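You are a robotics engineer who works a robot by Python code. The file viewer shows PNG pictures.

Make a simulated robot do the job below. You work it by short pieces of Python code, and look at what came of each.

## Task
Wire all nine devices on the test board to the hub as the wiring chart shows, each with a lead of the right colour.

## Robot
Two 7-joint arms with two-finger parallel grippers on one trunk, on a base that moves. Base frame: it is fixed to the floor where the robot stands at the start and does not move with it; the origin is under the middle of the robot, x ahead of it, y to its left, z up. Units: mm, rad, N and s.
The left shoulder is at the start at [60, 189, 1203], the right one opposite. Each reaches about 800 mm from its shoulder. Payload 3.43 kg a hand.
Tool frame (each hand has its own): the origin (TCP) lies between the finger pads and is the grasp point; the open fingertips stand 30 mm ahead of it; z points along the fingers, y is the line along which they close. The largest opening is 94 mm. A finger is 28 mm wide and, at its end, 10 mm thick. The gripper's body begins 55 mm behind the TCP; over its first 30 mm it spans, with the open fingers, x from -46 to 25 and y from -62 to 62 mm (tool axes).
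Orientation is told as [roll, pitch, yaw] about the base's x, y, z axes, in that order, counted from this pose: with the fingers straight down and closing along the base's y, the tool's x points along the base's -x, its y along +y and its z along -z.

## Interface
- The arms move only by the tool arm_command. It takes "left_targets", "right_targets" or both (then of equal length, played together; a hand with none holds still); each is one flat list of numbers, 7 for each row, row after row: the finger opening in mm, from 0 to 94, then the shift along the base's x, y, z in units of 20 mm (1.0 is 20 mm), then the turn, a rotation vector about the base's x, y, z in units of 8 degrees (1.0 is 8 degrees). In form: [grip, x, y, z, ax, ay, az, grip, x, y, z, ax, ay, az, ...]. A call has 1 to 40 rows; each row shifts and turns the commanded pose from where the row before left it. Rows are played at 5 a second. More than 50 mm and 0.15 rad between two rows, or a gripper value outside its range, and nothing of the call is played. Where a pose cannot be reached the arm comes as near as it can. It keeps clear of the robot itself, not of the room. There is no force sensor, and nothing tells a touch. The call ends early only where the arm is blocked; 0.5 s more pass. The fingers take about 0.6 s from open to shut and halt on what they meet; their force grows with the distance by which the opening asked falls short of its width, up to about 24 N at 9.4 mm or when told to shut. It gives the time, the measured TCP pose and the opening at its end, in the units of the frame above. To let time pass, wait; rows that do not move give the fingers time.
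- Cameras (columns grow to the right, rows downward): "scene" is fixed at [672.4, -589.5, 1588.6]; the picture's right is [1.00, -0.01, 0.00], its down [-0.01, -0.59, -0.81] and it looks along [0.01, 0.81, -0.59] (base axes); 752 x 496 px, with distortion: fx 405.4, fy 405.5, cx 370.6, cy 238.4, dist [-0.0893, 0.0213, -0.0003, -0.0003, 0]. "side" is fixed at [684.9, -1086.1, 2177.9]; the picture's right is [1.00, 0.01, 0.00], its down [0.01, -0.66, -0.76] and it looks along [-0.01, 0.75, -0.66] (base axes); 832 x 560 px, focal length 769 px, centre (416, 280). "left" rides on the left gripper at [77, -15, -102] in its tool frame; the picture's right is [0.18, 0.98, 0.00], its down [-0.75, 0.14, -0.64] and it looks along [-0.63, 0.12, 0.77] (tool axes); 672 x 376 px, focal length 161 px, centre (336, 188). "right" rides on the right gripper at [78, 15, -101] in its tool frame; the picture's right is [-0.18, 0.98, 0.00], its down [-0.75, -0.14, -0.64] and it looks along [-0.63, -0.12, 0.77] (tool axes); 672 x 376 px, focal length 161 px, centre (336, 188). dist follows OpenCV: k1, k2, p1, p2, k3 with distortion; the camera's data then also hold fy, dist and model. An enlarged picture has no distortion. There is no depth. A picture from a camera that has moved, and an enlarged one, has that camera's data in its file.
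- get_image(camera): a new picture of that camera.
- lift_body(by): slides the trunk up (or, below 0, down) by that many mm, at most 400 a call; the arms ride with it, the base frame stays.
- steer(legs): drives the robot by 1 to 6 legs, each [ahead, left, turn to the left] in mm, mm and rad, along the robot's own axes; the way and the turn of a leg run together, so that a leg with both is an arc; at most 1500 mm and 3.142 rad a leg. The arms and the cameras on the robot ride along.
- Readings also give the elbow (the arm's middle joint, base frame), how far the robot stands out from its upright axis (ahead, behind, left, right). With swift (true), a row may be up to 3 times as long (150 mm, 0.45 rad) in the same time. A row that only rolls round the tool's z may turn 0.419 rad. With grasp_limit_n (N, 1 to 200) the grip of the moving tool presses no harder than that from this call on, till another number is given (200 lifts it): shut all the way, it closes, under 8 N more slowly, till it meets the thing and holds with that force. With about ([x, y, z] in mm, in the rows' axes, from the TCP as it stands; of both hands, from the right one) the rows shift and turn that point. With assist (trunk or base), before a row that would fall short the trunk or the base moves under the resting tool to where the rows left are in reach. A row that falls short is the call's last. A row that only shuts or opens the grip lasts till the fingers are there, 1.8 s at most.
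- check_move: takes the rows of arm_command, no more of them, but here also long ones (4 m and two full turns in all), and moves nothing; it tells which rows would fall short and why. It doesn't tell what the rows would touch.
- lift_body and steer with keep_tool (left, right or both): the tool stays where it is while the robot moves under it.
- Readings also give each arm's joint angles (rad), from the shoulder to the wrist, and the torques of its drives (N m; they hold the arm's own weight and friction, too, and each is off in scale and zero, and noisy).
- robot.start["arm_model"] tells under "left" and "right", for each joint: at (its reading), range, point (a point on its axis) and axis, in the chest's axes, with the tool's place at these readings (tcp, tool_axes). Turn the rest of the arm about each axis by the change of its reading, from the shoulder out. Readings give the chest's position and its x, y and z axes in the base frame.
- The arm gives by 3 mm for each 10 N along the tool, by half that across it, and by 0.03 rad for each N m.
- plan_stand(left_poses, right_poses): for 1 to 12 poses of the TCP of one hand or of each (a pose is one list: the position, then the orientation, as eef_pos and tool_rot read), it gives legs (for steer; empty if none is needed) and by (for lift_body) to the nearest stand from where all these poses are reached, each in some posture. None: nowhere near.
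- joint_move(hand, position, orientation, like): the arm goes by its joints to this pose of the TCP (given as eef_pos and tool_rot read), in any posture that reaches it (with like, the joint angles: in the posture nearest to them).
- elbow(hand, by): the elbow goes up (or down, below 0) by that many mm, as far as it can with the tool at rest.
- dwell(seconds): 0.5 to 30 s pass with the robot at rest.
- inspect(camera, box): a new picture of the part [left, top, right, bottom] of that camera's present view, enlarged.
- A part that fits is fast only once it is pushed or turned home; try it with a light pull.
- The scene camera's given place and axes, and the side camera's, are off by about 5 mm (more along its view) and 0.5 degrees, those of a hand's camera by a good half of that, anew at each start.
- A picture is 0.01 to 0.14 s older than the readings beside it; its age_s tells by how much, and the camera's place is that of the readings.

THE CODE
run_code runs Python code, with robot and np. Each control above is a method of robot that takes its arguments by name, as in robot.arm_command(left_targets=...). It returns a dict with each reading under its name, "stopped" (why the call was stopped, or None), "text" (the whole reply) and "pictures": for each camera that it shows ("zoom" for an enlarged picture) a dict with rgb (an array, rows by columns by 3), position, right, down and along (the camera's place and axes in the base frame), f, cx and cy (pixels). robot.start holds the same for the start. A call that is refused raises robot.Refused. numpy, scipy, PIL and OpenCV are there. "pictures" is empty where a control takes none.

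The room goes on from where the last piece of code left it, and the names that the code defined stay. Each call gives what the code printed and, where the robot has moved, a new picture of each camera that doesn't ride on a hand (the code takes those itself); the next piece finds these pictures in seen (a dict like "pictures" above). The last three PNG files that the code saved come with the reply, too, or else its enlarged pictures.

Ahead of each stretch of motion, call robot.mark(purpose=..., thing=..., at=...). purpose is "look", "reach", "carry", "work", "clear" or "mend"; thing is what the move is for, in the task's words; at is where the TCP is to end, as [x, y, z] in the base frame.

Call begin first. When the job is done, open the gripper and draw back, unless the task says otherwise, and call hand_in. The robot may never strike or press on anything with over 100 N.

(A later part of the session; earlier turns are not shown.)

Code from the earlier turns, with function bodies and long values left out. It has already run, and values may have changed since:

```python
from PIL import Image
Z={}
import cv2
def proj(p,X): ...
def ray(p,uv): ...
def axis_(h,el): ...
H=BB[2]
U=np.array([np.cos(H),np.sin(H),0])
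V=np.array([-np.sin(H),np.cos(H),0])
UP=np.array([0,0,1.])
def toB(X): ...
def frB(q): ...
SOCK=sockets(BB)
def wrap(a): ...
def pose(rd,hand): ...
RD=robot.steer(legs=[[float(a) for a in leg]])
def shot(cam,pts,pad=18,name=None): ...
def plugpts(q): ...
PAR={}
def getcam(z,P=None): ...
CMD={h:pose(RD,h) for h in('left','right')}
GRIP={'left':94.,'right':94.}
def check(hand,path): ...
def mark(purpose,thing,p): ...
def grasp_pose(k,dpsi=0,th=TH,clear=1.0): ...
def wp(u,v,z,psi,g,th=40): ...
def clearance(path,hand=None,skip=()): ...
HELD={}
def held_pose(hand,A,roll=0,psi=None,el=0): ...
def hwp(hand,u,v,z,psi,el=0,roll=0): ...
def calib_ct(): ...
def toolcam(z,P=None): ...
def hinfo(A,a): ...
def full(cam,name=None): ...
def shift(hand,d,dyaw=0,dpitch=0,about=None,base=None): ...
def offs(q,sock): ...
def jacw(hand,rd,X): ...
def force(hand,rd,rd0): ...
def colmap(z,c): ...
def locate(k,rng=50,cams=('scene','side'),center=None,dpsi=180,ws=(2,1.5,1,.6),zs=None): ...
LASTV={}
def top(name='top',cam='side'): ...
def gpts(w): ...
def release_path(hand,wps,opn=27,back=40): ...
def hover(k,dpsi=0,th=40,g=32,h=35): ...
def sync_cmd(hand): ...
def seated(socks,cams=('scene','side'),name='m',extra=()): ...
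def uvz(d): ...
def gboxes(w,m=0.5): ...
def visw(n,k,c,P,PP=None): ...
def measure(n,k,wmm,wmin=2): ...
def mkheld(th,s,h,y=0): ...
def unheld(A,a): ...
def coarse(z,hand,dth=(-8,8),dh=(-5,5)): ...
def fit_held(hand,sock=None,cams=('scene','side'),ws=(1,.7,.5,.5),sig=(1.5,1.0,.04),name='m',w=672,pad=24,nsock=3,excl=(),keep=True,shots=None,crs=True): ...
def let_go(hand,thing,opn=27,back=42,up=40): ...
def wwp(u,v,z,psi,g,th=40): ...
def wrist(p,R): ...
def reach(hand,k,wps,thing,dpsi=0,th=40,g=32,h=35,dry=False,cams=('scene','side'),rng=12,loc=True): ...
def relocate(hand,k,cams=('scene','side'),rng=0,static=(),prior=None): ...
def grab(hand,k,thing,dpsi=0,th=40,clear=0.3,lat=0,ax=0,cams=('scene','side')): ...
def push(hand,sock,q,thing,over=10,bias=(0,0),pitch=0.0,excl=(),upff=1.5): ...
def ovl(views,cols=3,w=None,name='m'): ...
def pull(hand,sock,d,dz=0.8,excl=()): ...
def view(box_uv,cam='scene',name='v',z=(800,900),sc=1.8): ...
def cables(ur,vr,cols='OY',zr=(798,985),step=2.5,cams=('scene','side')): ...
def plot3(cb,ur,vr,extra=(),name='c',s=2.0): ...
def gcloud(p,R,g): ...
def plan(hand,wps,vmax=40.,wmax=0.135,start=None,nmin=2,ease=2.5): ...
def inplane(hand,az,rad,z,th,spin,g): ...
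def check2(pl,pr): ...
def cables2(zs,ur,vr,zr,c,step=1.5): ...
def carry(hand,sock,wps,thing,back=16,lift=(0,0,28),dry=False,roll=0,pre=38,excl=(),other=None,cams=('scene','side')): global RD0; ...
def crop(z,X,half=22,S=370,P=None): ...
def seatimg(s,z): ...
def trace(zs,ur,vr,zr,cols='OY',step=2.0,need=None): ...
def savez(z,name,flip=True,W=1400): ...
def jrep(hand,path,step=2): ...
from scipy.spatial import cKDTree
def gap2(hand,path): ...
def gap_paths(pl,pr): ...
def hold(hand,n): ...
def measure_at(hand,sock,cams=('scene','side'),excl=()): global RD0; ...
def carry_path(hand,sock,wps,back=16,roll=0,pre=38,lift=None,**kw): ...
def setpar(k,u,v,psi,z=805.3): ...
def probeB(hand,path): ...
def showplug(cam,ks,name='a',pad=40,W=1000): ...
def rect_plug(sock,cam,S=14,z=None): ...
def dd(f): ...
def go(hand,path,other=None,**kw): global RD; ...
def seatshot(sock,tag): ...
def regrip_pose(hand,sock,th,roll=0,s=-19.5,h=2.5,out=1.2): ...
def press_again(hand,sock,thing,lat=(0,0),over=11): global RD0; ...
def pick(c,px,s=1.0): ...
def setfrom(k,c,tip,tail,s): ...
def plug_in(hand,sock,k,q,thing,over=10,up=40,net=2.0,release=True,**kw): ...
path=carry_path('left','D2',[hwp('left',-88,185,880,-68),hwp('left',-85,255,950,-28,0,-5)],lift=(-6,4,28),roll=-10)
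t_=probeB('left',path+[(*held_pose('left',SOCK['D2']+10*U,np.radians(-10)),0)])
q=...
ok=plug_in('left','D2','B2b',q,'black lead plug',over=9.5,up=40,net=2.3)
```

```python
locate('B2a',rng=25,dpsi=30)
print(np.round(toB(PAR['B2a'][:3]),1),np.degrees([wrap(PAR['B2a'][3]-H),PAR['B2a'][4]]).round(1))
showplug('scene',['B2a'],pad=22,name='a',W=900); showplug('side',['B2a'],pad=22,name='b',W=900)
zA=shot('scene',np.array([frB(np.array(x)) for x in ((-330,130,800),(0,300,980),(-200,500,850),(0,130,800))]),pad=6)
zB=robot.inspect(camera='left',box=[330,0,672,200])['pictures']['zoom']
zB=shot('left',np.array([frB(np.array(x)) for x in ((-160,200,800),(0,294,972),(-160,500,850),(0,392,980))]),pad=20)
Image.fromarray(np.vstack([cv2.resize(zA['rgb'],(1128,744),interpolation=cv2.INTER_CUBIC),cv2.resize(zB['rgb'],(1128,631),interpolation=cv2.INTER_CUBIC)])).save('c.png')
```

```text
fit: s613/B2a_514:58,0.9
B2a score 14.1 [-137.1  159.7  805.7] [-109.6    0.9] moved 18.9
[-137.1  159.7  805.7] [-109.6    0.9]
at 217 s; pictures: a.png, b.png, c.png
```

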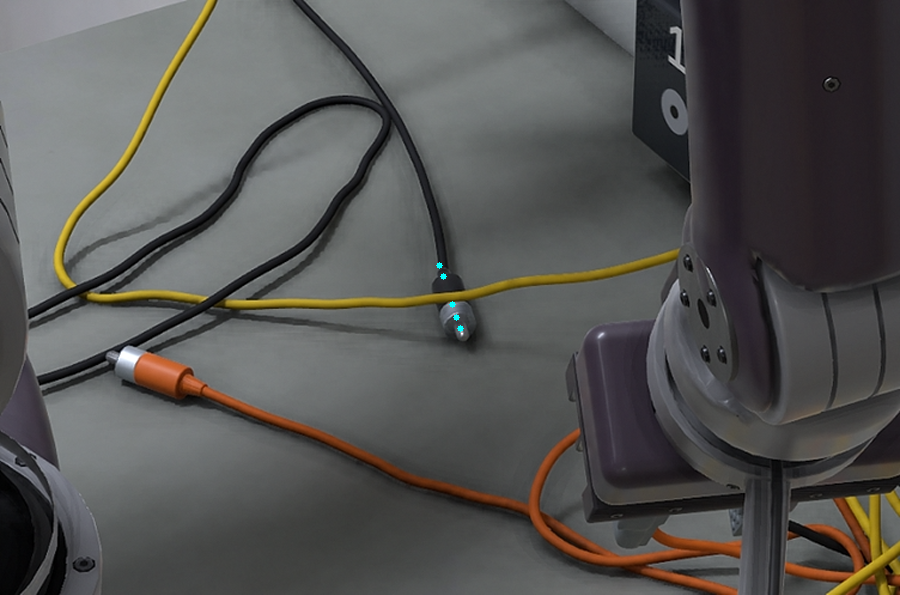

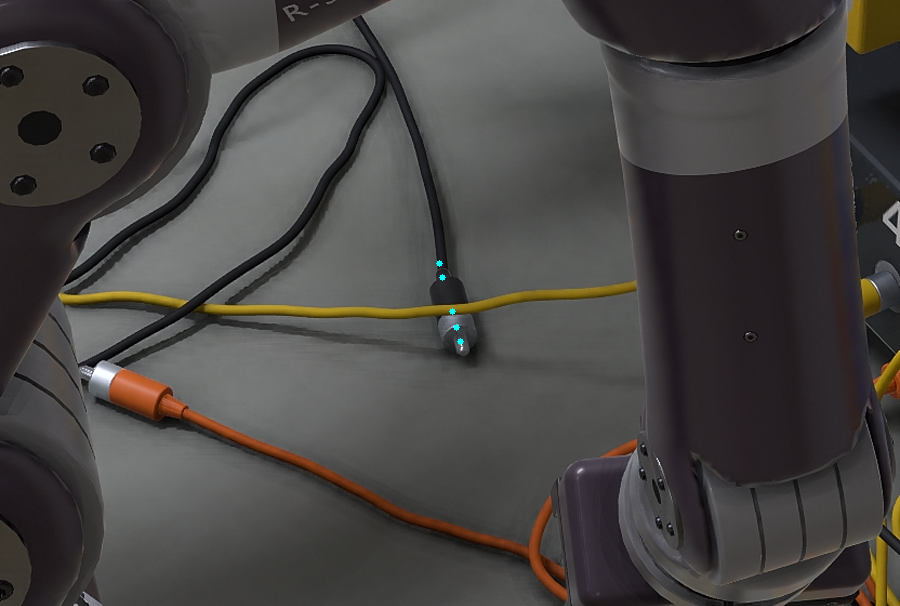

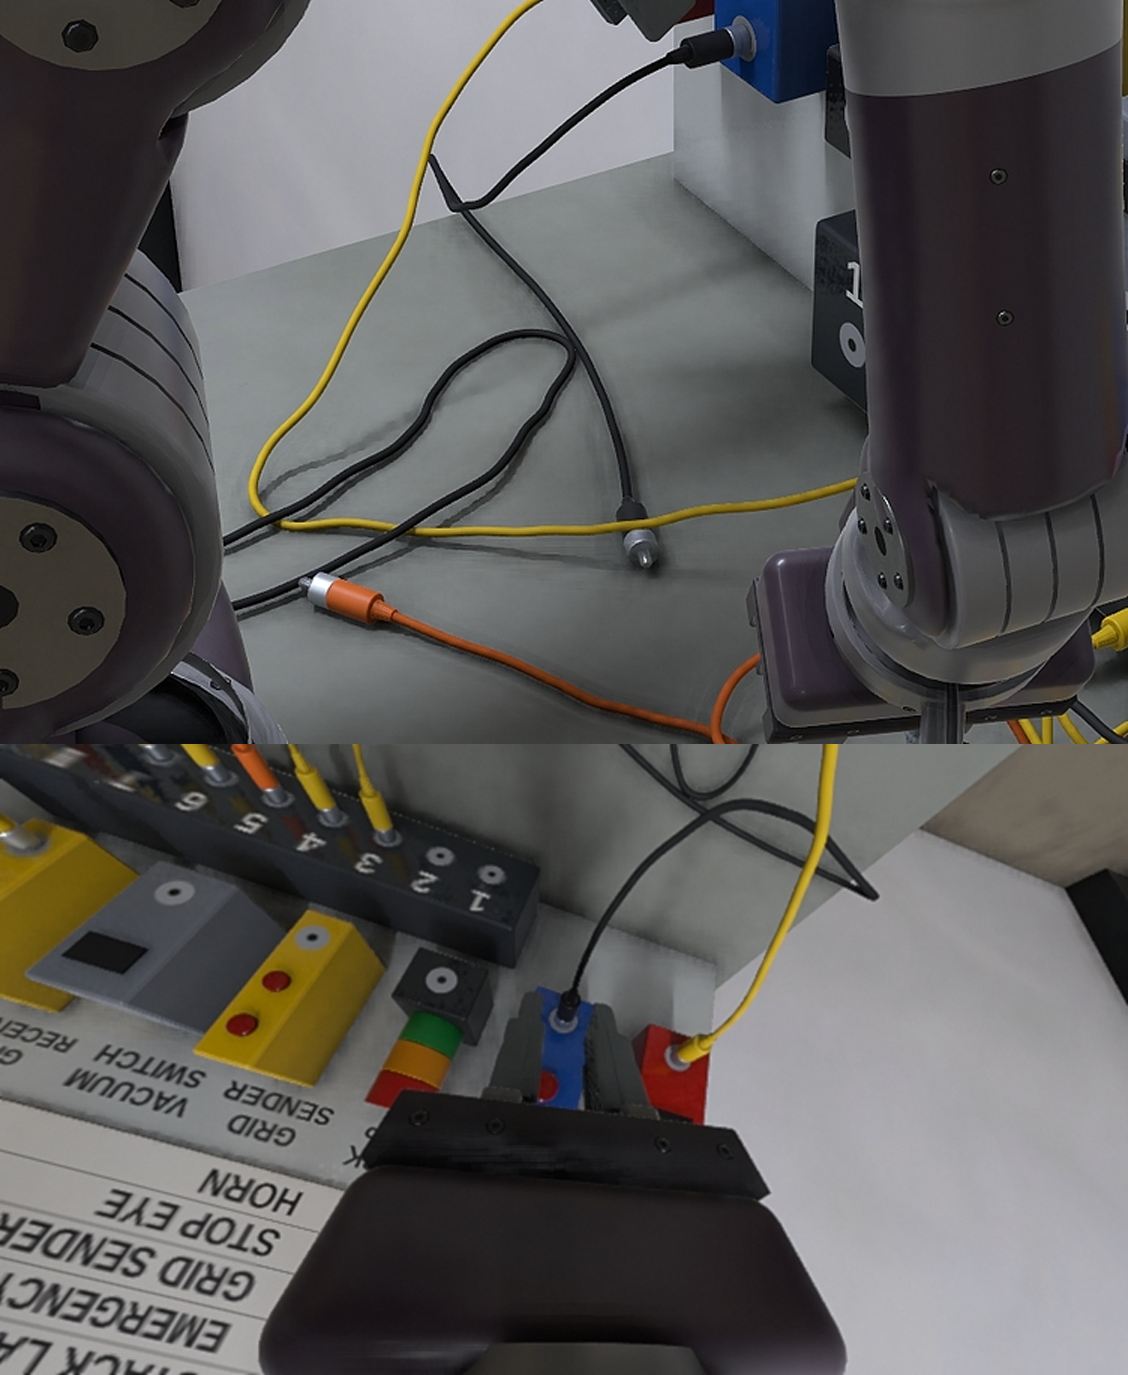

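```python
def polytri(zA,pa,sa,zB,pb,sb):
    cA,cB=getcam(zA),getcam(zB); pb=np.array(pb,float)/sb
    dense=np.vstack([np.linspace(pb[i],pb[i+1],30) for i in range(len(pb)-1)])
    oA=np.array(zA['position']); oB=np.array(zB['position']); out=[]
    def rr(c,uv):
        r_=ray(c,uv); return r_[1] if isinstance(r_,tuple) else r_
    DB=np.array([rr(cB,x) for x in dense]); DB/=np.linalg.norm(DB,axis=1)[:,None]
    for a in np.array(pa,float)/sa:
        da=rr(cA,a); da=da/np.linalg.norm(da); n=np.cross(da,DB); nn=np.linalg.norm(n,axis=1); dist=np.abs(n@(oB-oA))/nn
        j=np.argmin(dist); t=np.cross(oB-oA,DB[j])@n[j]/nn[j]**2
        out.append([*toB(oA+t*da),dist[j]])
    return np.array(out)
S1=polytri(zA,[(668,58),(630,75),(580,112),(530,160),(495,198),(470,208),(455,205),(440,175),(432,157)],1.5,zB,np.array([(573,985),(590,935),(620,885),(660,840),(700,812),(740,803),(790,815),(830,843),(860,878),(877,895)])-[0,744],1128/672)
S2=polytri(zA,[(462,212),(520,280),(570,335),(605,400)],1.5,zB,np.array([(877,895),(830,875),(760,843),(700,808),(660,778),(622,745)])-[0,744],1128/672)
S3=polytri(zA,[(535,3),(490,45),(450,105),(430,145),(410,220)],1.5,zB,np.array([(705,1042),(730,1025),(760,990),(800,915),(825,830),(830,750)])-[0,744],1128/672)
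print(S1.round(),S2.round(),S3.round(),sep='\n')
z,c=showplug('right',['B2a'],pad=22,name='a',W=1100)
```

```text
[[ -37.  293.  975.    4.]
 [ -59.  292.  972.    0.]
 [ -84.  295.  958.    0.]
 [-105.  308.  932.    0.]
 [-112.  332.  902.    0.]
 [-110.  365.  879.    0.]
 [-102.  398.  862.    0.]
 [ -97.  423.  867.    0.]
 [ -90.  448.  863.    0.]]
[[-61. 473. 809.   0.]
 [-57. 415. 794.   0.]
 [-72. 332. 810.   0.]
 [-65. 310. 780.   0.]]
[[ -54.  395.  965.    0.]
 [ -82.  391.  951.    1.]
 [-109.  383.  929.    0.]
 [-126.  373.  916.    0.]
 [-141.  371.  879.    7.]]
at 217 s; pictures: a.png
```

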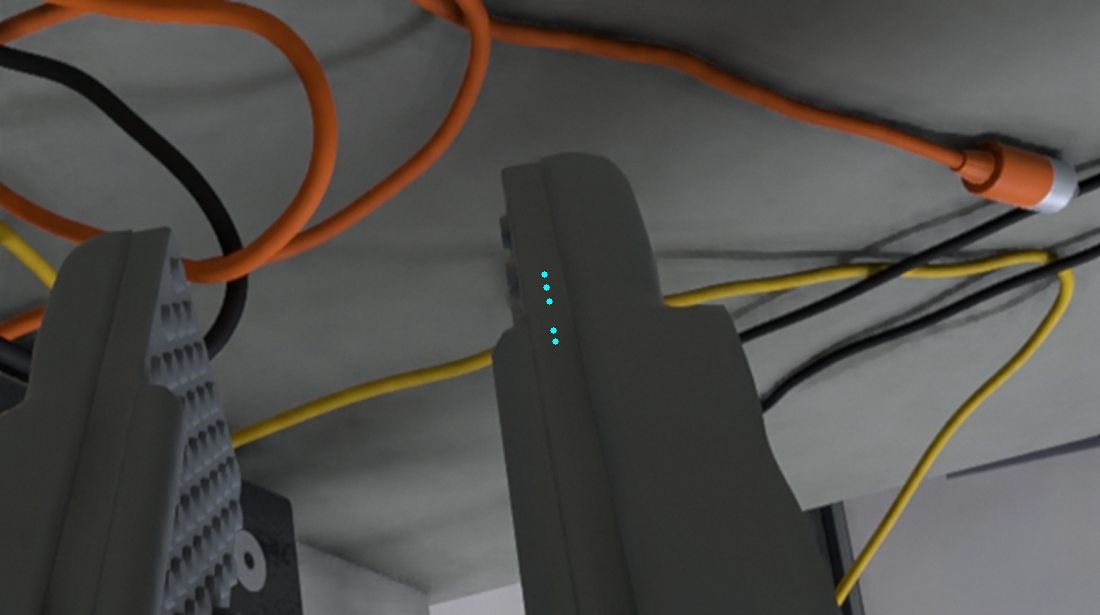

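```python
def dense(P_,n=12): P_=np.array(P_,float); return np.vstack([np.linspace(P_[i],P_[i+1],n) for i in range(len(P_)-1)])
def cable_gap(path,Cb):
    T_=cKDTree(dense(Cb)); d=[T_.query(toB(gcloud(p,R,max(g,14))))[0].min() for p,R,g in path]; return int(min(d)),int(np.argmin(d))
CD2=S1[:,:3]; CD1=np.vstack([S3[:4,:3],[[-180,350,865],[-230,320,830],[-290,290,802]]])
for dps in (18,24,30):
    pg,Rg=grasp_pose('B2a',np.radians(dps),np.radians(30),2)[:2]
    hv=hover('B2a',dps,30,32)
    pl_=plan('left',[wp(-118,240,1012,-32,32,31),wp(-140,203,950,-70,32,30),hv],vmax=32)
    print(dps,len(pl_),cable_gap(pl_[2:],CD2),cable_gap([(pg,Rg,32)],CD2),cable_gap(pl_+[(pg,Rg,32)],CD1),clearance(pl_[1:]+[(pg,Rg,32)],'left'))
jrep('left',pl_); print(probeB('left',pl_))
```

```text
18 15 (734, 12) (732, 0) (566, 0) finger-table 2@14; finger-plugD2 23@0; body-plugD2 41@14; finger-dev2 45@0; finger-dev3 57@0; of 15
24 15 (734, 0) (746, 0) (566, 0) finger-table 2@14; finger-plugD2 23@0; finger-dev2 45@0; body-plugD2 50@12; finger-dev3 57@0; of 15
30 15 (734, 0) (761, 0) (566, 0) finger-table 2@14; finger-plugD2 23@0; finger-dev2 45@0; body-plugD2 56@12; finger-dev3 57@0; of 15
0 tcp [ -68.  295. 1026.] wr [-174.  325. 1199.] cam [-187.  290. 1075.] [ 22.  23.  29.  98. -99. -19.  84.]
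2 tcp [ -91.  272. 1023.] wr [-192.  306. 1198.] cam [-209.  285. 1072.] [ 20.  22.  26. 105. -91. -19.  65.]
4 tcp [-112.  248. 1016.] wr [-207.  295. 1191.] cam [-225.  286. 1064.] [ 19.  22.  25. 111. -87. -22.  47.]
6 tcp [-124.  231. 1005.] wr [-205.  299. 1181.] cam [-224.  296. 1053.] [  19.   21.   31.  106. -100.  -27.   46.]
8 tcp [-134.  218.  986.] wr [-193.  303. 1163.] cam [-214.  306. 1035.] [  19.   28.   26.  106. -109.  -31.   40.]
10 tcp [-140.  203.  950.] wr [-175.  299. 1128.] cam [-194.  308. 1000.] [  18.   31.   35.   94. -119.  -35.   37.]
12 tcp [-134.  192.  891.] wr [-155.  292. 1068.] cam [-173.  304.  941.] [  16.   45.   31.   88. -119.  -35.   29.]
14 tcp [-130.  189.  867.] wr [-149.  289. 1044.] cam [-166.  302.  917.] [  15.   48.   34.   82. -119.  -35.   29.]
14 tcp [-130.  189.  867.] wr [-149.  289. 1044.] cam [-166.  302.  917.] [  15.   48.   34.   82. -119.  -35.   29.]
['ok', 'ok']
at 217 s; pictures: scene, side
```

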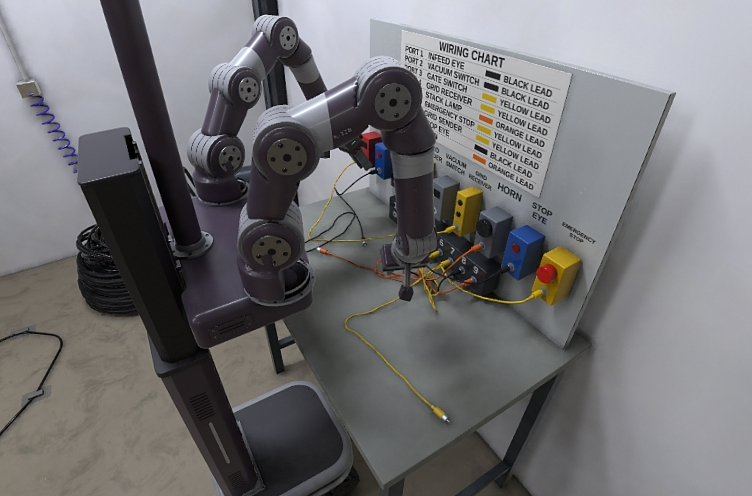

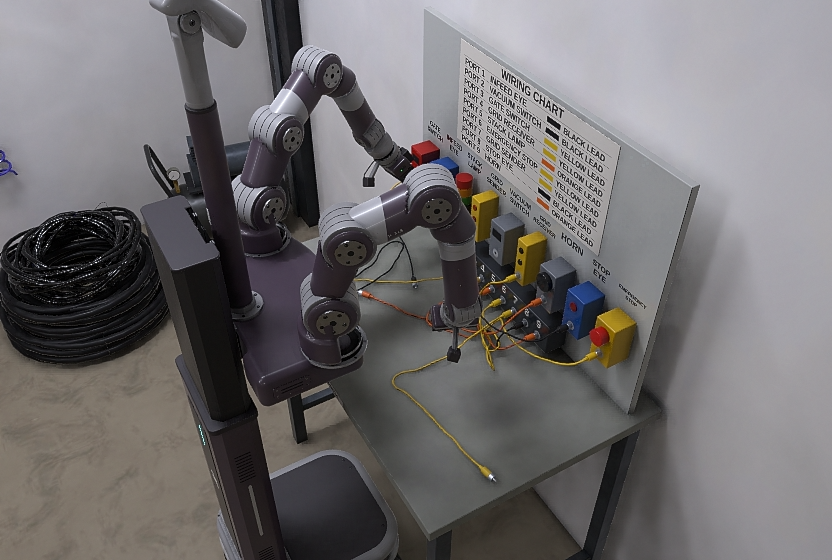

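```python
def cable_gap(path,Cb):
    T_=cKDTree(dense(Cb)); d=[T_.query(gcloud(p,R,max(g,14)))[0].min() for p,R,g in path]; return int(min(d)),int(np.argmin(d))
print(gcloud(*CMD['left'],14).mean(0))
for dps in (18,24,30):
    pg,Rg=grasp_pose('B2a',np.radians(dps),np.radians(30),2)[:2]
    hv=hover('B2a',dps,30,32)
    pl_=plan('left',[wp(-118,240,1012,-32,32,31),wp(-140,203,950,-70,32,30),hv],vmax=32)
    print(dps,len(pl_),cable_gap(pl_[2:],CD2),cable_gap([(pg,Rg,32)],CD2),cable_gap(pl_+[(pg,Rg,32)],CD1))
```

```text
[-108.767  307.952 1083.59 ]
18 15 (1, 10) (6, 0) (18, 15)
24 15 (2, 12) (4, 0) (21, 15)
30 15 (9, 12) (9, 0) (21, 15)
at 217 s; pictures: none, as the robot has not moved
```

```python
hv=hover('B2a',25,30,34)
hv=(hv[0]-6*axis_(PAR['B2a'][3]+np.radians(25),0),hv[1],34)
pl_=plan('left',[wp(-120,238,1012,-32,34,31),wp(-146,203,950,-68,34,30),hv],vmax=32)
print(cable_gap(pl_[2:],CD2),check('left',pl_))
mark('reach','black lead plug for port 1',hv[0])
go('left',pl_)
relocate('left','B2a',cams=()); full('left','a')
```

```text
(1, 11) every row is in reach
left 15 rows t=220.7 at [-129.7  196.1  866.8] err [ 0.4  1.4 -0. ] rot [-0.1  0.1 -0.2] grip 33.6 q [  16.   54.   22.   88. -124.  -36.   27.] chest 1200
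fit: l620/B2a_520:58,0.7
 -> B2a [-135.4  161.9  805.2] [-109.1   -0.8] vs before [ 1.7  2.2 -0.5] cam [-0.3 -0.5  0.2] track [0.7 1.5 1.1]
at 221 s; pictures: scene, side, m.png, a.png
```

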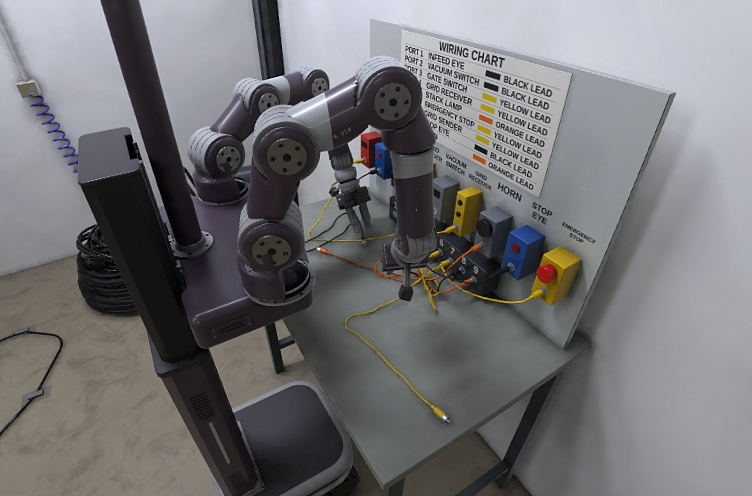

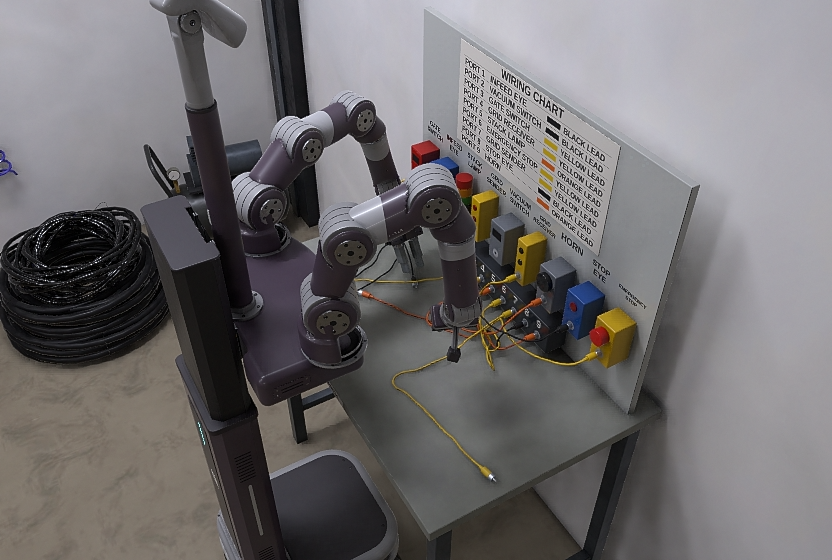

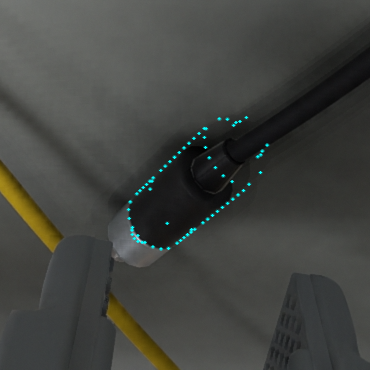

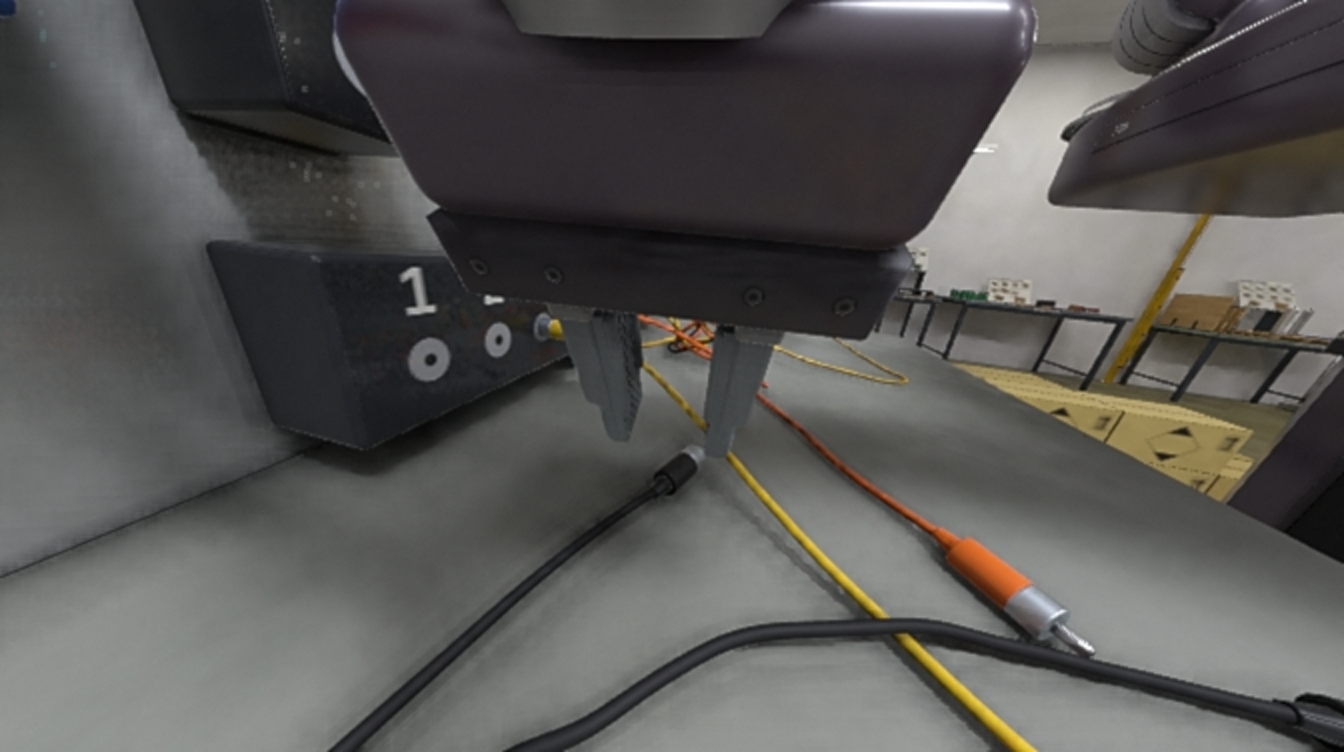

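```python
PAR['B2a'][:3]+=9.5*axis_(PAR['B2a'][3],0)
relocate('left','B2a',cams=('scene','side'))
```

```text
fit: l621/B2a_523:69,0.8 s622/B2a_523:63,0.3 d623/B2a_523:62,0.4
 -> B2a [-139.4  153.2  805.4] [-110.     0.4] vs before [-0.9  0.2  0.2] cam [-0.6 -0.9  0.1] track [0.3 1.7 0.8]
at 221 s; pictures: m.png
```

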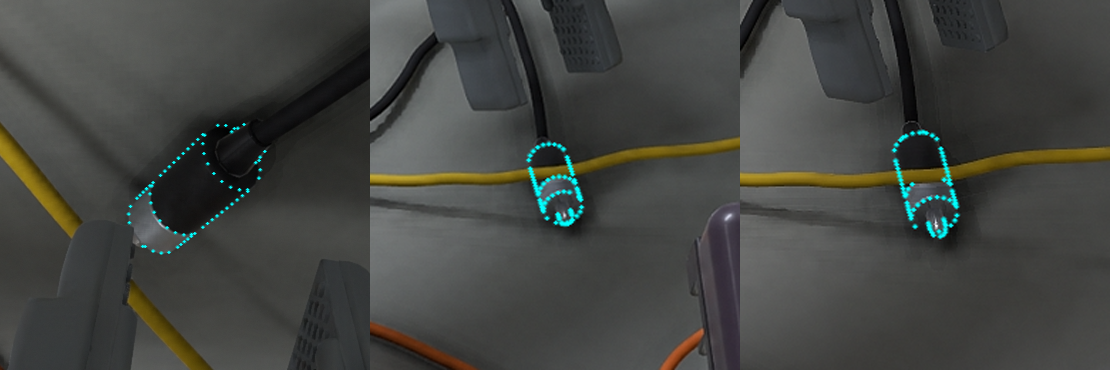

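```python
def yellow_line(z,axis=0):
    im=z['rgb'].astype(int); m=(im[...,0]>im[...,2]+45)&(im[...,1]>im[...,2]+35)&(im[...,0]-im[...,1]<45)
    n,lab=cv2.connectedComponents(m.astype(np.uint8)); pts=[]
    for i in range(1,n):
        ys,xs=np.nonzero(lab==i)
        if len(ys)<150: continue
        for x in range(xs.min()+3,xs.max()-3,12):
            pts.append((x+0.5,ys[xs==x].mean()+0.5))
    return np.array(sorted(pts))
ya=yellow_line(Z['s622']); yb=yellow_line(Z['l621'])
print(ya.round().tolist(),yb.round().tolist())
Y=polytri(Z['l621'],yb,1,Z['s622'],ya,1); print(Y.round())
pg,Rg=grasp_pose('B2a',np.radians(25),np.radians(30),2)[:2]
for dps,g_,ax_ in ((25,34,0),(25,34,-3),(18,30,-2)):
    pg,Rg=grasp_pose('B2a',np.radians(dps),np.radians(30),2)[:2]; a_=axis_(PAR['B2a'][3]+np.radians(dps),0)
    print(dps,cable_gap([(pg+ax_*a_+UP*h,Rg,g_) for h in (0,5,10,15,20,25)],Y[Y[:,3]<1.5][:,:3]))
```

```text
[[44.0, 208.0], [56.0, 192.0], [68.0, 160.0], [72.0, 240.0], [80.0, 148.0], [84.0, 241.0], [92.0, 136.0], [96.0, 240.0], [104.0, 118.0], [108.0, 238.0], [116.0, 96.0], [120.0, 238.0], [128.0, 70.0], [132.0, 238.0], [140.0, 48.0], [144.0, 239.0], [152.0, 28.0], [156.0, 240.0], [164.0, 8.0], [184.0, 246.0], [196.0, 246.0], [208.0, 246.0], [220.0, 246.0], [232.0, 245.0], [244.0, 245.0], [256.0, 245.0], [268.0, 246.0], [280.0, 246.0], [292.0, 245.0], [304.0, 244.0], [316.0, 244.0], [328.0, 244.0], [340.0, 244.0], [352.0, 242.0], [364.0, 240.0], [376.0, 240.0], [388.0, 238.0], [400.0, 235.0], [412.0, 232.0], [424.0, 229.0], [436.0, 227.0], [448.0, 226.0], [460.0, 225.0], [472.0, 224.0], [484.0, 223.0], [496.0, 221.0], [508.0, 219.0], [520.0, 216.0], [532.0, 213.0], [544.0, 210.0], [556.0, 206.0], [676.0, 496.0], [688.0, 492.0], [700.0, 478.0], [712.0, 440.0], [724.0, 438.0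], [736.0, 473.0], [738.0, 407.0]] [[4.0, 7.0], [16.0, 14.0], [28.0, 22.0], [40.0, 34.0], [52.0, 48.0], [64.0, 61.0], [76.0, 74.0], [88.0, 88.0], [100.0, 102.0], [112.0, 114.0], [124.0, 128.0], [136.0, 141.0], [148.0, 154.0], [160.0, 168.0], [172.0, 183.0], [184.0, 198.0], [196.0, 212.0], [208.0, 226.0], [272.0, 302.0], [284.0, 313.0], [296.0, 326.0], [308.0, 340.0], [320.0, 352.0], [332.0, 365.0], [344.0, 372.0]]
[[-195.  201.  813.    0.]
 [-193.  200.  813.    0.]
 [-192.  199.  813.    0.]
 [-190.  197.  814.    0.]
 [-188.  195.  814.    0.]
 [-186.  193.  814.    0.]
 [-184.  191.  815.    0.]
 [-182.  189.  815.    0.]
 [-180.  187.  816.    0.]
 [-178.  185.  816.    0.]
 [-176.  183.  817.    0.]
 [-173.  181.  818.    0.]
 [-171.  179.  818.    0.]
 [-168.  176.  819.    0.]
 [-166.  173.  820.    0.]
 [-163.  171.  821.    0.]
 [-160.  168.  822.    0.]
 [-158.  165.  822.    0.]
 [-141.  149.  829.    0.]
 [-137.  147.  829.    0.]
 [-134.  144.  831.    0.]
 [-130.  142.  832.    0.]
 [-127.  139.  834.    0.]
 [-123.  137.  835.    0.]
 [-120.  136.  836.    0.]]
25 (0, 3)
25 (2, 2)
18 (0, 0)
at 221 s; pictures: none, as the robot has not moved
```

```python
def grab2(hand,k,thing,dpsi=0,th=40,clear=2.0,lat=0,ax=0,via=((0,16),),cams=(),vmax=14):
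    z=Z[LASTV[k][0][0]]
    pm,Rm=toolcam(z) if (z['cam']==hand and z['t']==RD['time_s']) else pose(RD,hand)
    pg,Rg=grasp_pose(k,np.radians(dpsi),np.radians(th),clear)
    a=axis_(PAR[k][3]+np.radians(dpsi),0); pg=pg+lat*np.cross(UP,a)+ax*a
    pc,Rc=CMD[hand]; pt=pg+(pc-pm); Rt=Rg@Rm.T@Rc
    path=plan(hand,[(pt-b*a+h*UP,Rt,GRIP[hand]) for b,h in via]+[(pt,Rt,GRIP[hand])],vmax=vmax,ease=1.5)
    mark('reach',thing,pg); go(hand,path+[(pt,Rt,0)])
    z=shot(hand,plugpts(PAR[k])); p,R=toolcam(z); p=(p+pose(RD,hand)[0]+pg)/3
    A=PAR[k][:3]-24.5*axis_(*PAR[k][3:])+24.5*a; A[2]=PAR[k][2]
    al=R.T@axis_(PAR[k][3]+np.radians(dpsi),PAR[k][4]); al[1]=0; al/=np.linalg.norm(al)
    HELD[hand]=(R.T@(A-p)*[1,0,1],al)
    fit_held(hand,cams=cams,name='g',sig=(1.5 if cams else 0.7,1,1))
    return 13<RD[hand+'_grip_width']<15.5
ok=grab2('left','B2a','black lead plug for port 1',dpsi=25,th=30,clear=2.0,ax=-1,via=((21,13),(12,5)),cams=('scene','side'),vmax=12)
print(ok); view(((-220,-60),(120,260)),cam='scene',name='v',z=(800,860),sc=1.2)
```

```text
left 7 rows t=222.7 at [-133.   181.5  833.5] err [-1.   0.1  1.5] rot [-0.2 -0.1  0.1] grip 14.1 q [  14.   58.   24.   85. -118.  -34.   22.] chest 1200
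coarse 4.74 theta 29.7 h 1.21
fit: l625/H67:38,0.7 s626/H67:32,0.5 d627/H67:40,0.4
held: theta 29.3 s_tip -16.7 h_tip 1.1 y -0.5 yaw -0.3 | was theta 29.7 s_tip -16.2 h_tip 2.2 y 0.0 yaw 0.0 | sd [0.27 0.64 0.54] [0.4 0.8] cam [-0.8 -0.4  1.1] [ 0.3 -0.5 -0.1] tool-read [-0.8  1.3 -0. ]
True
at 223 s; pictures: scene, side, g.png, v.png
```

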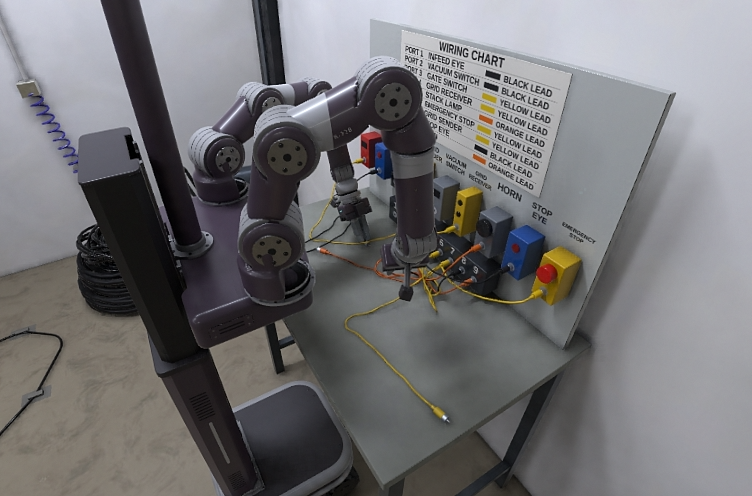

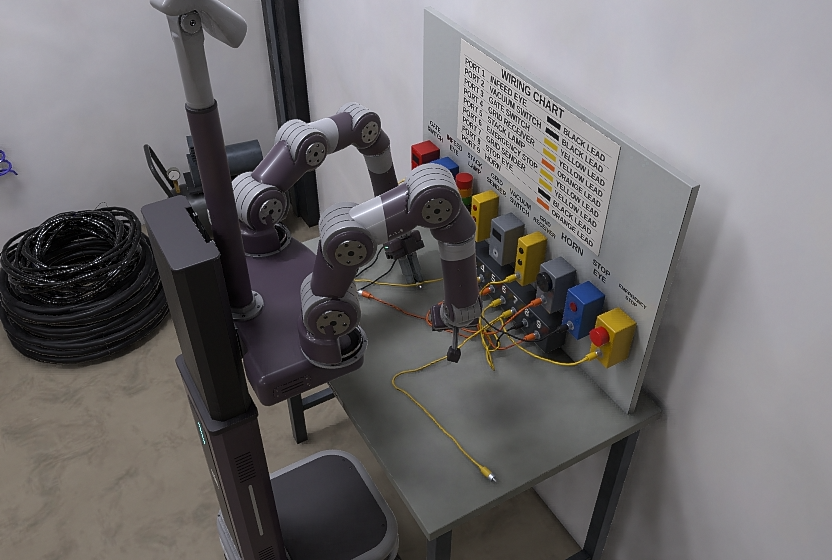

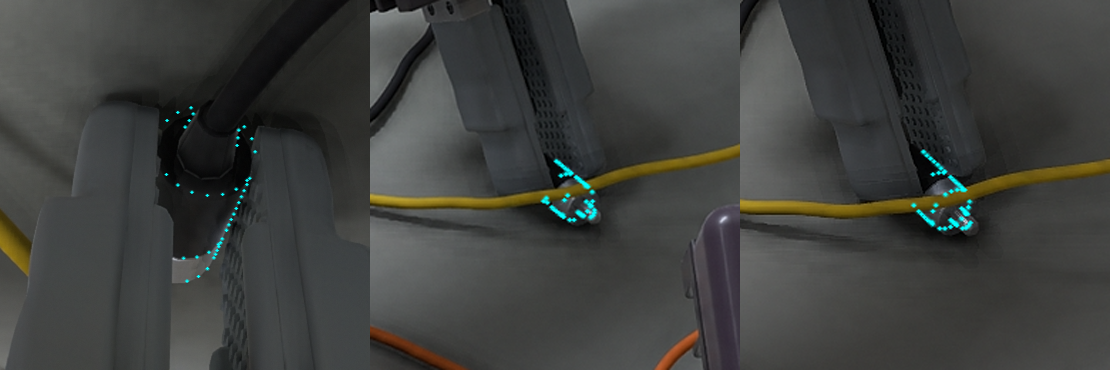

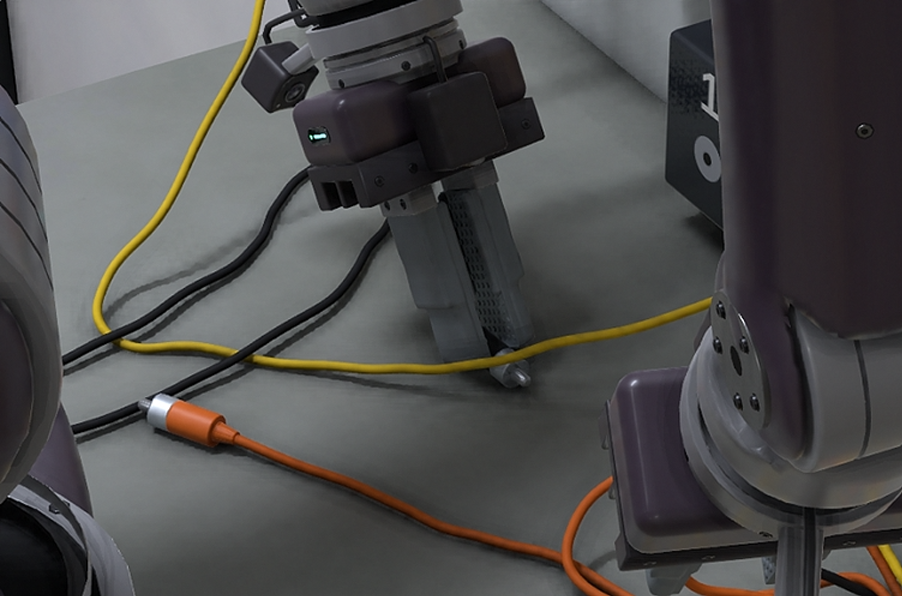

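```python
p,R=CMD['left']
path=carry_path('left','P1',[(p+8*U+16*V+6*UP,R,0),hwp('left',-112,185,850,-62),hwp('left',-75,192,860,-20,0,-5)],roll=-7,pre=26,vmax=24)
jrep('left',path,3); print(clearance(path[1:],'left'),cable_gap(path,CD2),cable_gap(path,CD1)); t_=probeB('left',path+[(*held_pose('left',SOCK['P1']+10*U,np.radians(-7)),0)]); print(t_)
if t_==['ok','ok']:
    mark('carry','black lead plug into hub port 1',held_pose('left',SOCK['P1'],np.radians(-7))[0])
    go('left',path)
    q=measure_at('left','P1'); full('left','a')
```

```text
0 tcp [-130.  185.  833.] wr [-140.  287. 1010.] cam [-156.  301.  883.] [  15.   54.   35.   75. -122.  -36.   27.]
3 tcp [-126.  211.  867.] wr [-158.  306. 1045.] cam [-177.  317.  918.] [  18.   46.   37.   81. -115.  -33.   30.]
6 tcp [-124.  212.  882.] wr [-187.  290. 1061.] cam [-211.  292.  933.] [ 17.  38.  42.  88. -90. -27.  27.]
9 tcp [-111.  207.  887.] wr [-194.  265. 1065.] cam [-220.  252.  939.] [ 13.  36.  42.  92. -65. -24.  26.]
12 tcp [-85. 199. 884.] wr [-182.  229. 1061.] cam [-202.  202.  936.] [  7.  39.  40.  92. -35. -21.  24.]
15 tcp [-47. 196. 880.] wr [-148.  217. 1057.] cam [-164.  186.  933.] [  5.  42.  40.  83. -33. -15.  31.]
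15 tcp [-47. 196. 880.] wr [-148.  217. 1057.] cam [-164.  186.  933.] [  5.  42.  40.  83. -33. -15.  31.]
finger-table 7@0; finger-hub 20@14; body-dev3 34@14; body-plugD2 37@14; body-dev2 51@14; of 15 (3, 2) (11, 2)
['ok', 'ok']
left 16 rows t=226.2 at [-44.8 195.2 882.6] err [ 2.5 -0.3  2.6] rot [ 0.2  0.  -0.2] grip 14.1 q [  4.  41.  41.  82. -33. -15.  32.] chest 1200
coarse 4.81 theta 33.3 h 0.84
fit: l629/H68:37,1.1 s630/H68:10,0.7 d631/H68:9,0.9 l632/P2:60,0.3 l633/D5:60,0.6 l629/P1:7,0.4
held: theta 33.1 s_tip -16.6 h_tip 0.7 y -0.4 yaw 0.0 | was theta 29.3 s_tip -16.7 h_tip 1.1 y -0.5 yaw -0.3 | sd [0.38 0.29 0.42] [0.4 0.8] cam [0.  0.2 0.8] [-0.1 -0.4  1.6] tool-read [-2.7  0.9 -1. ]
collar from P1: u -16.4 v 0.42 z 0.89; yaw -0.5 pitch -3.9
track [-0.2  0.6  1.6]
at 226 s; pictures: scene, side, m.png, a.png
```

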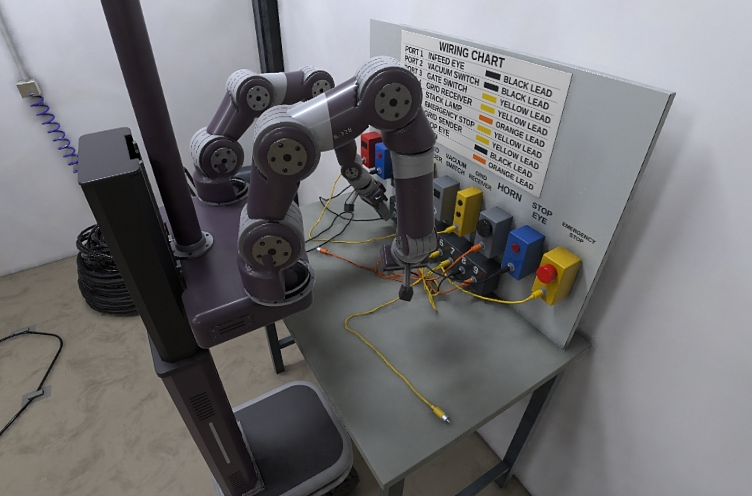

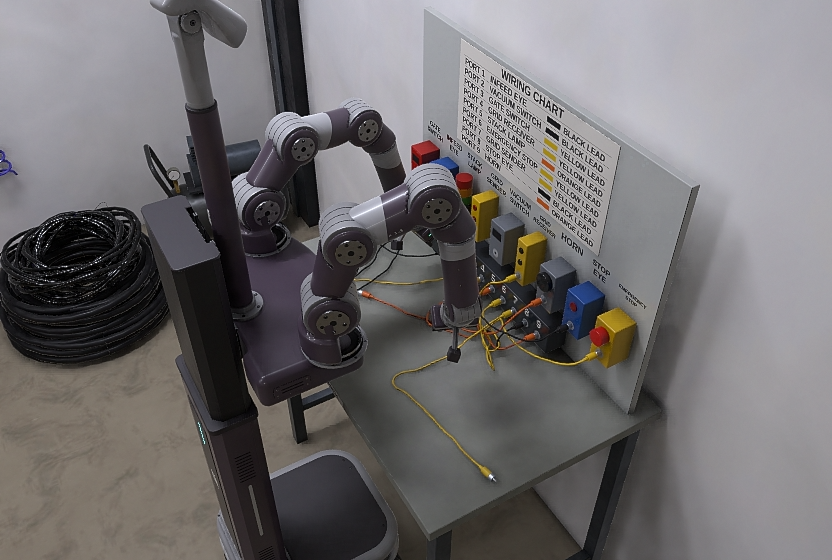

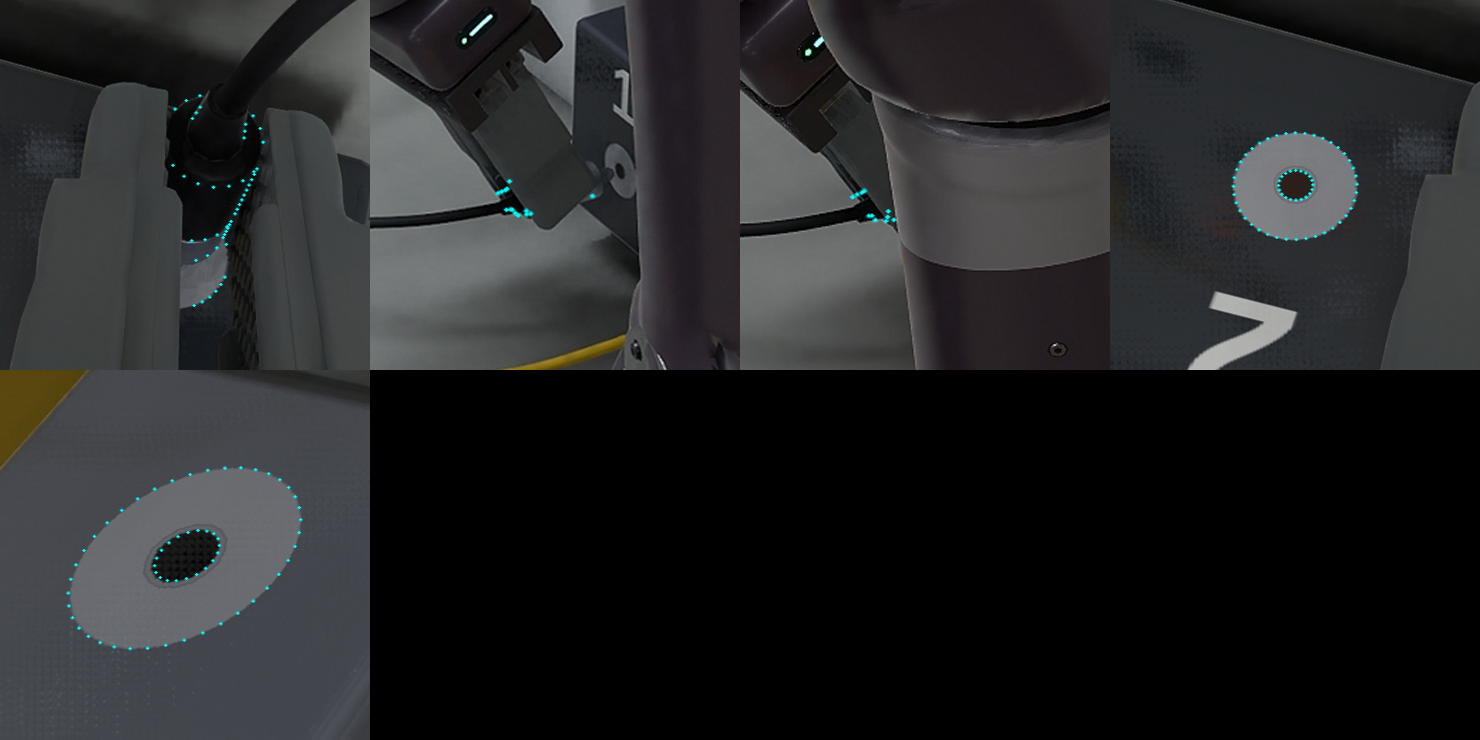

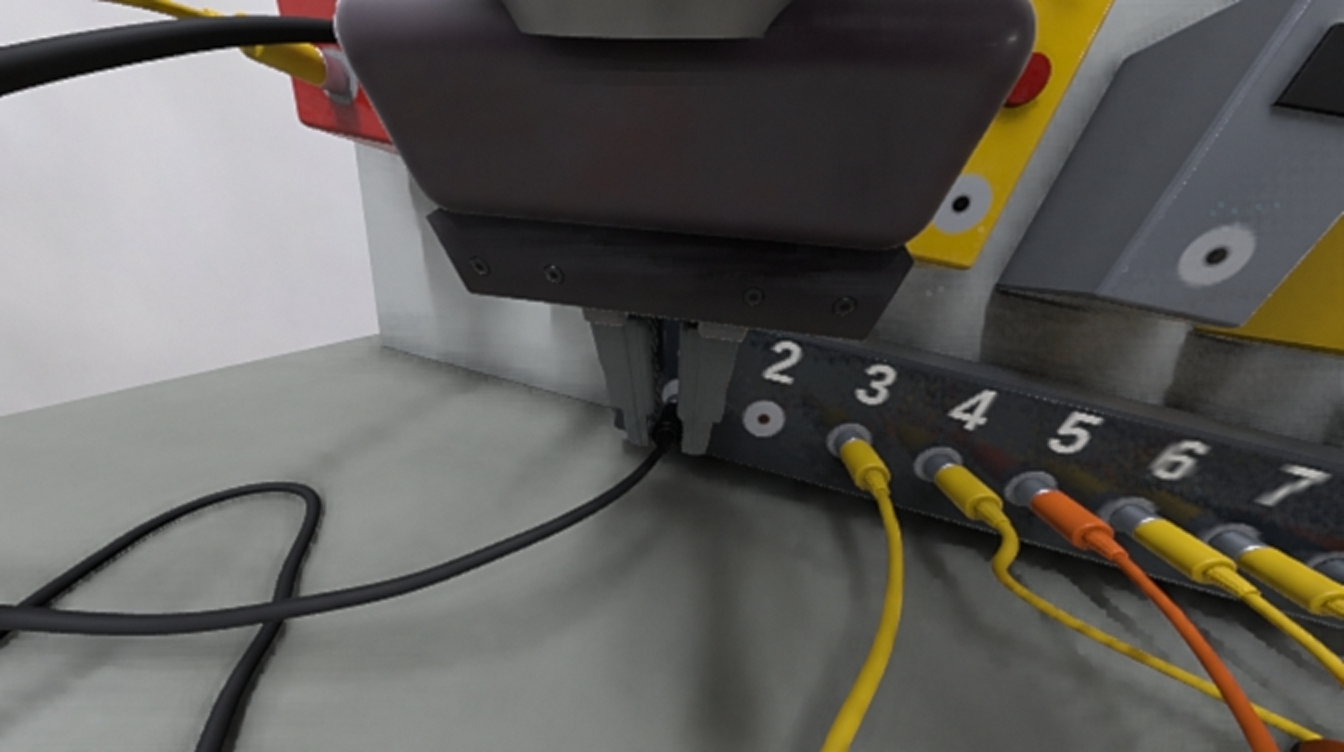

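```python
def bright(z,g=0.5): return np.clip(255*(z['rgb']/255.)**g,0,255).astype(np.uint8)
def heldcrop(name,hand,S=640):
    z=Z[name]; p,R=toolcam(z); c=getcam(z); uv=proj(c,np.array([p+R@np.array([5,0,25.])]))[0]
    f=z['f']; h=int(f*22/150); im=bright(z); x,y=int(uv[0]),int(uv[1])
    im=cv2.copyMakeBorder(im,300,300,300,300,cv2.BORDER_CONSTANT)[y+300-h:y+300+h,x+300-h:x+300+h]
    return cv2.resize(im,(S,S),interpolation=cv2.INTER_CUBIC)
Image.fromarray(np.hstack([heldcrop('l625','left'),heldcrop('l629','left')])).save('a.png')
Image.fromarray(rect_plug('P1','scene',14)).save('b.png')
```

```text
at 226 s; pictures: a.png, b.png
```

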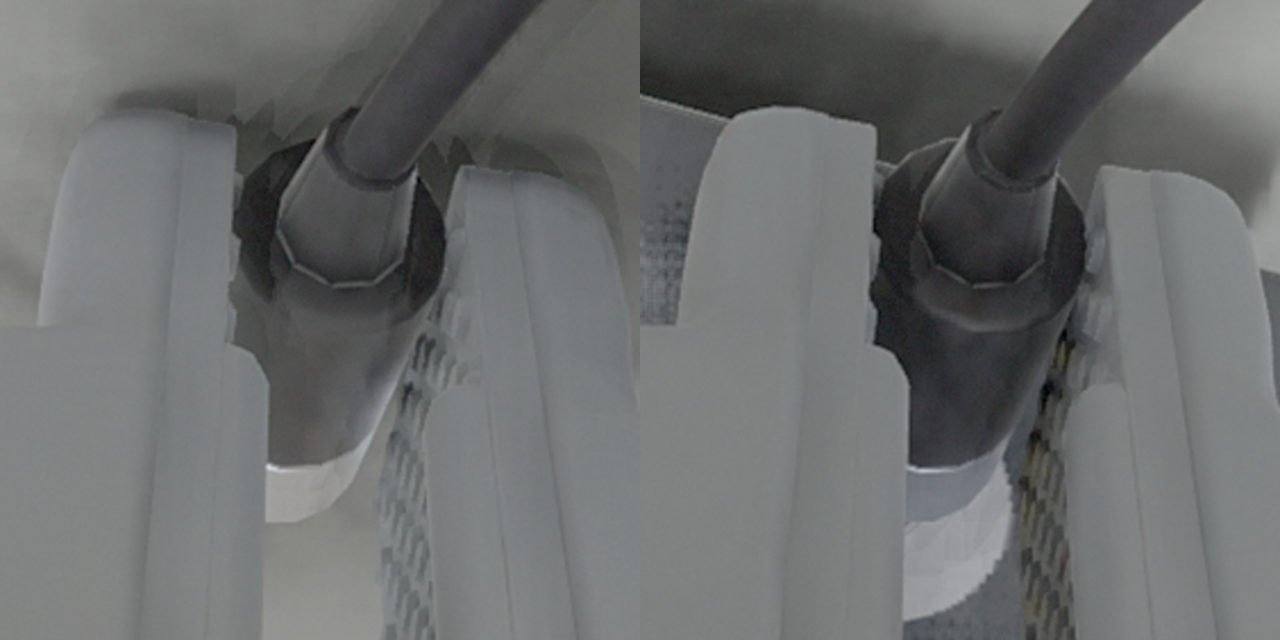

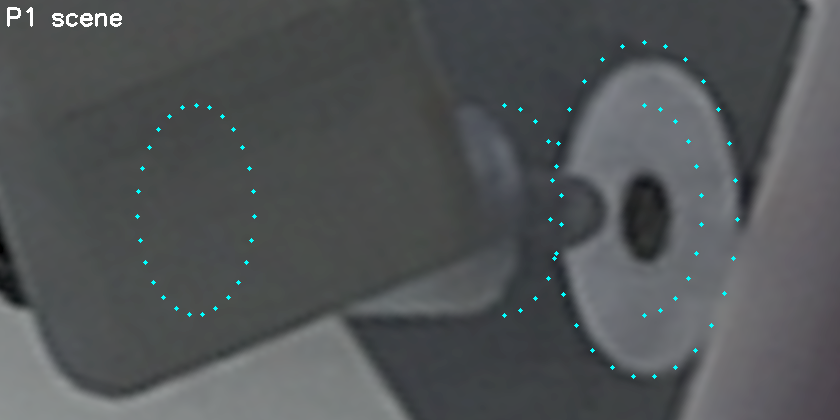

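```python
HELD['left']=mkheld(np.radians(29.5),-16.7,1.1,-0.4)
q=fit_held('left','P1',sig=(0.15,0.15,0.002),excl=('P1',),cams=('scene',))
print('track',uvz(HELD['left_tool'][0]-CMD['left'][0]).round(1))
Image.fromarray(np.vstack([rect_plug('P1','scene',14,z=Z['s630']),rect_plug('P1','scene',14)])).save('b.png')
print(Z['s630']['t'],Z['l629']['t'],RD['time_s'])
```

```text
coarse 4.87 theta 32.5 h 0.85
fit: l635/H69:37,1.0 s636/H69:12,1.3 l637/P2:60,0.2 l638/D5:60,0.6 l635/P1:7,0.5
held: theta 32.6 s_tip -16.7 h_tip 0.7 y -0.4 yaw 0.1 | was theta 29.5 s_tip -16.7 h_tip 1.1 y -0.4 yaw 0.0 | sd [0.3  0.22 0.39] [0.4 0.8] cam [0.1 0.2 0.8] [-0.2 -0.7  1.5] tool-read [-2.7  0.9 -1. ]
collar from P1: u -16.2 v 0.37 z 1.03; yaw -0.4 pitch -3.3
track [-0.1  0.6  1.6]
226.2 226.2 226.2
at 226 s; pictures: m.png, b.png
```

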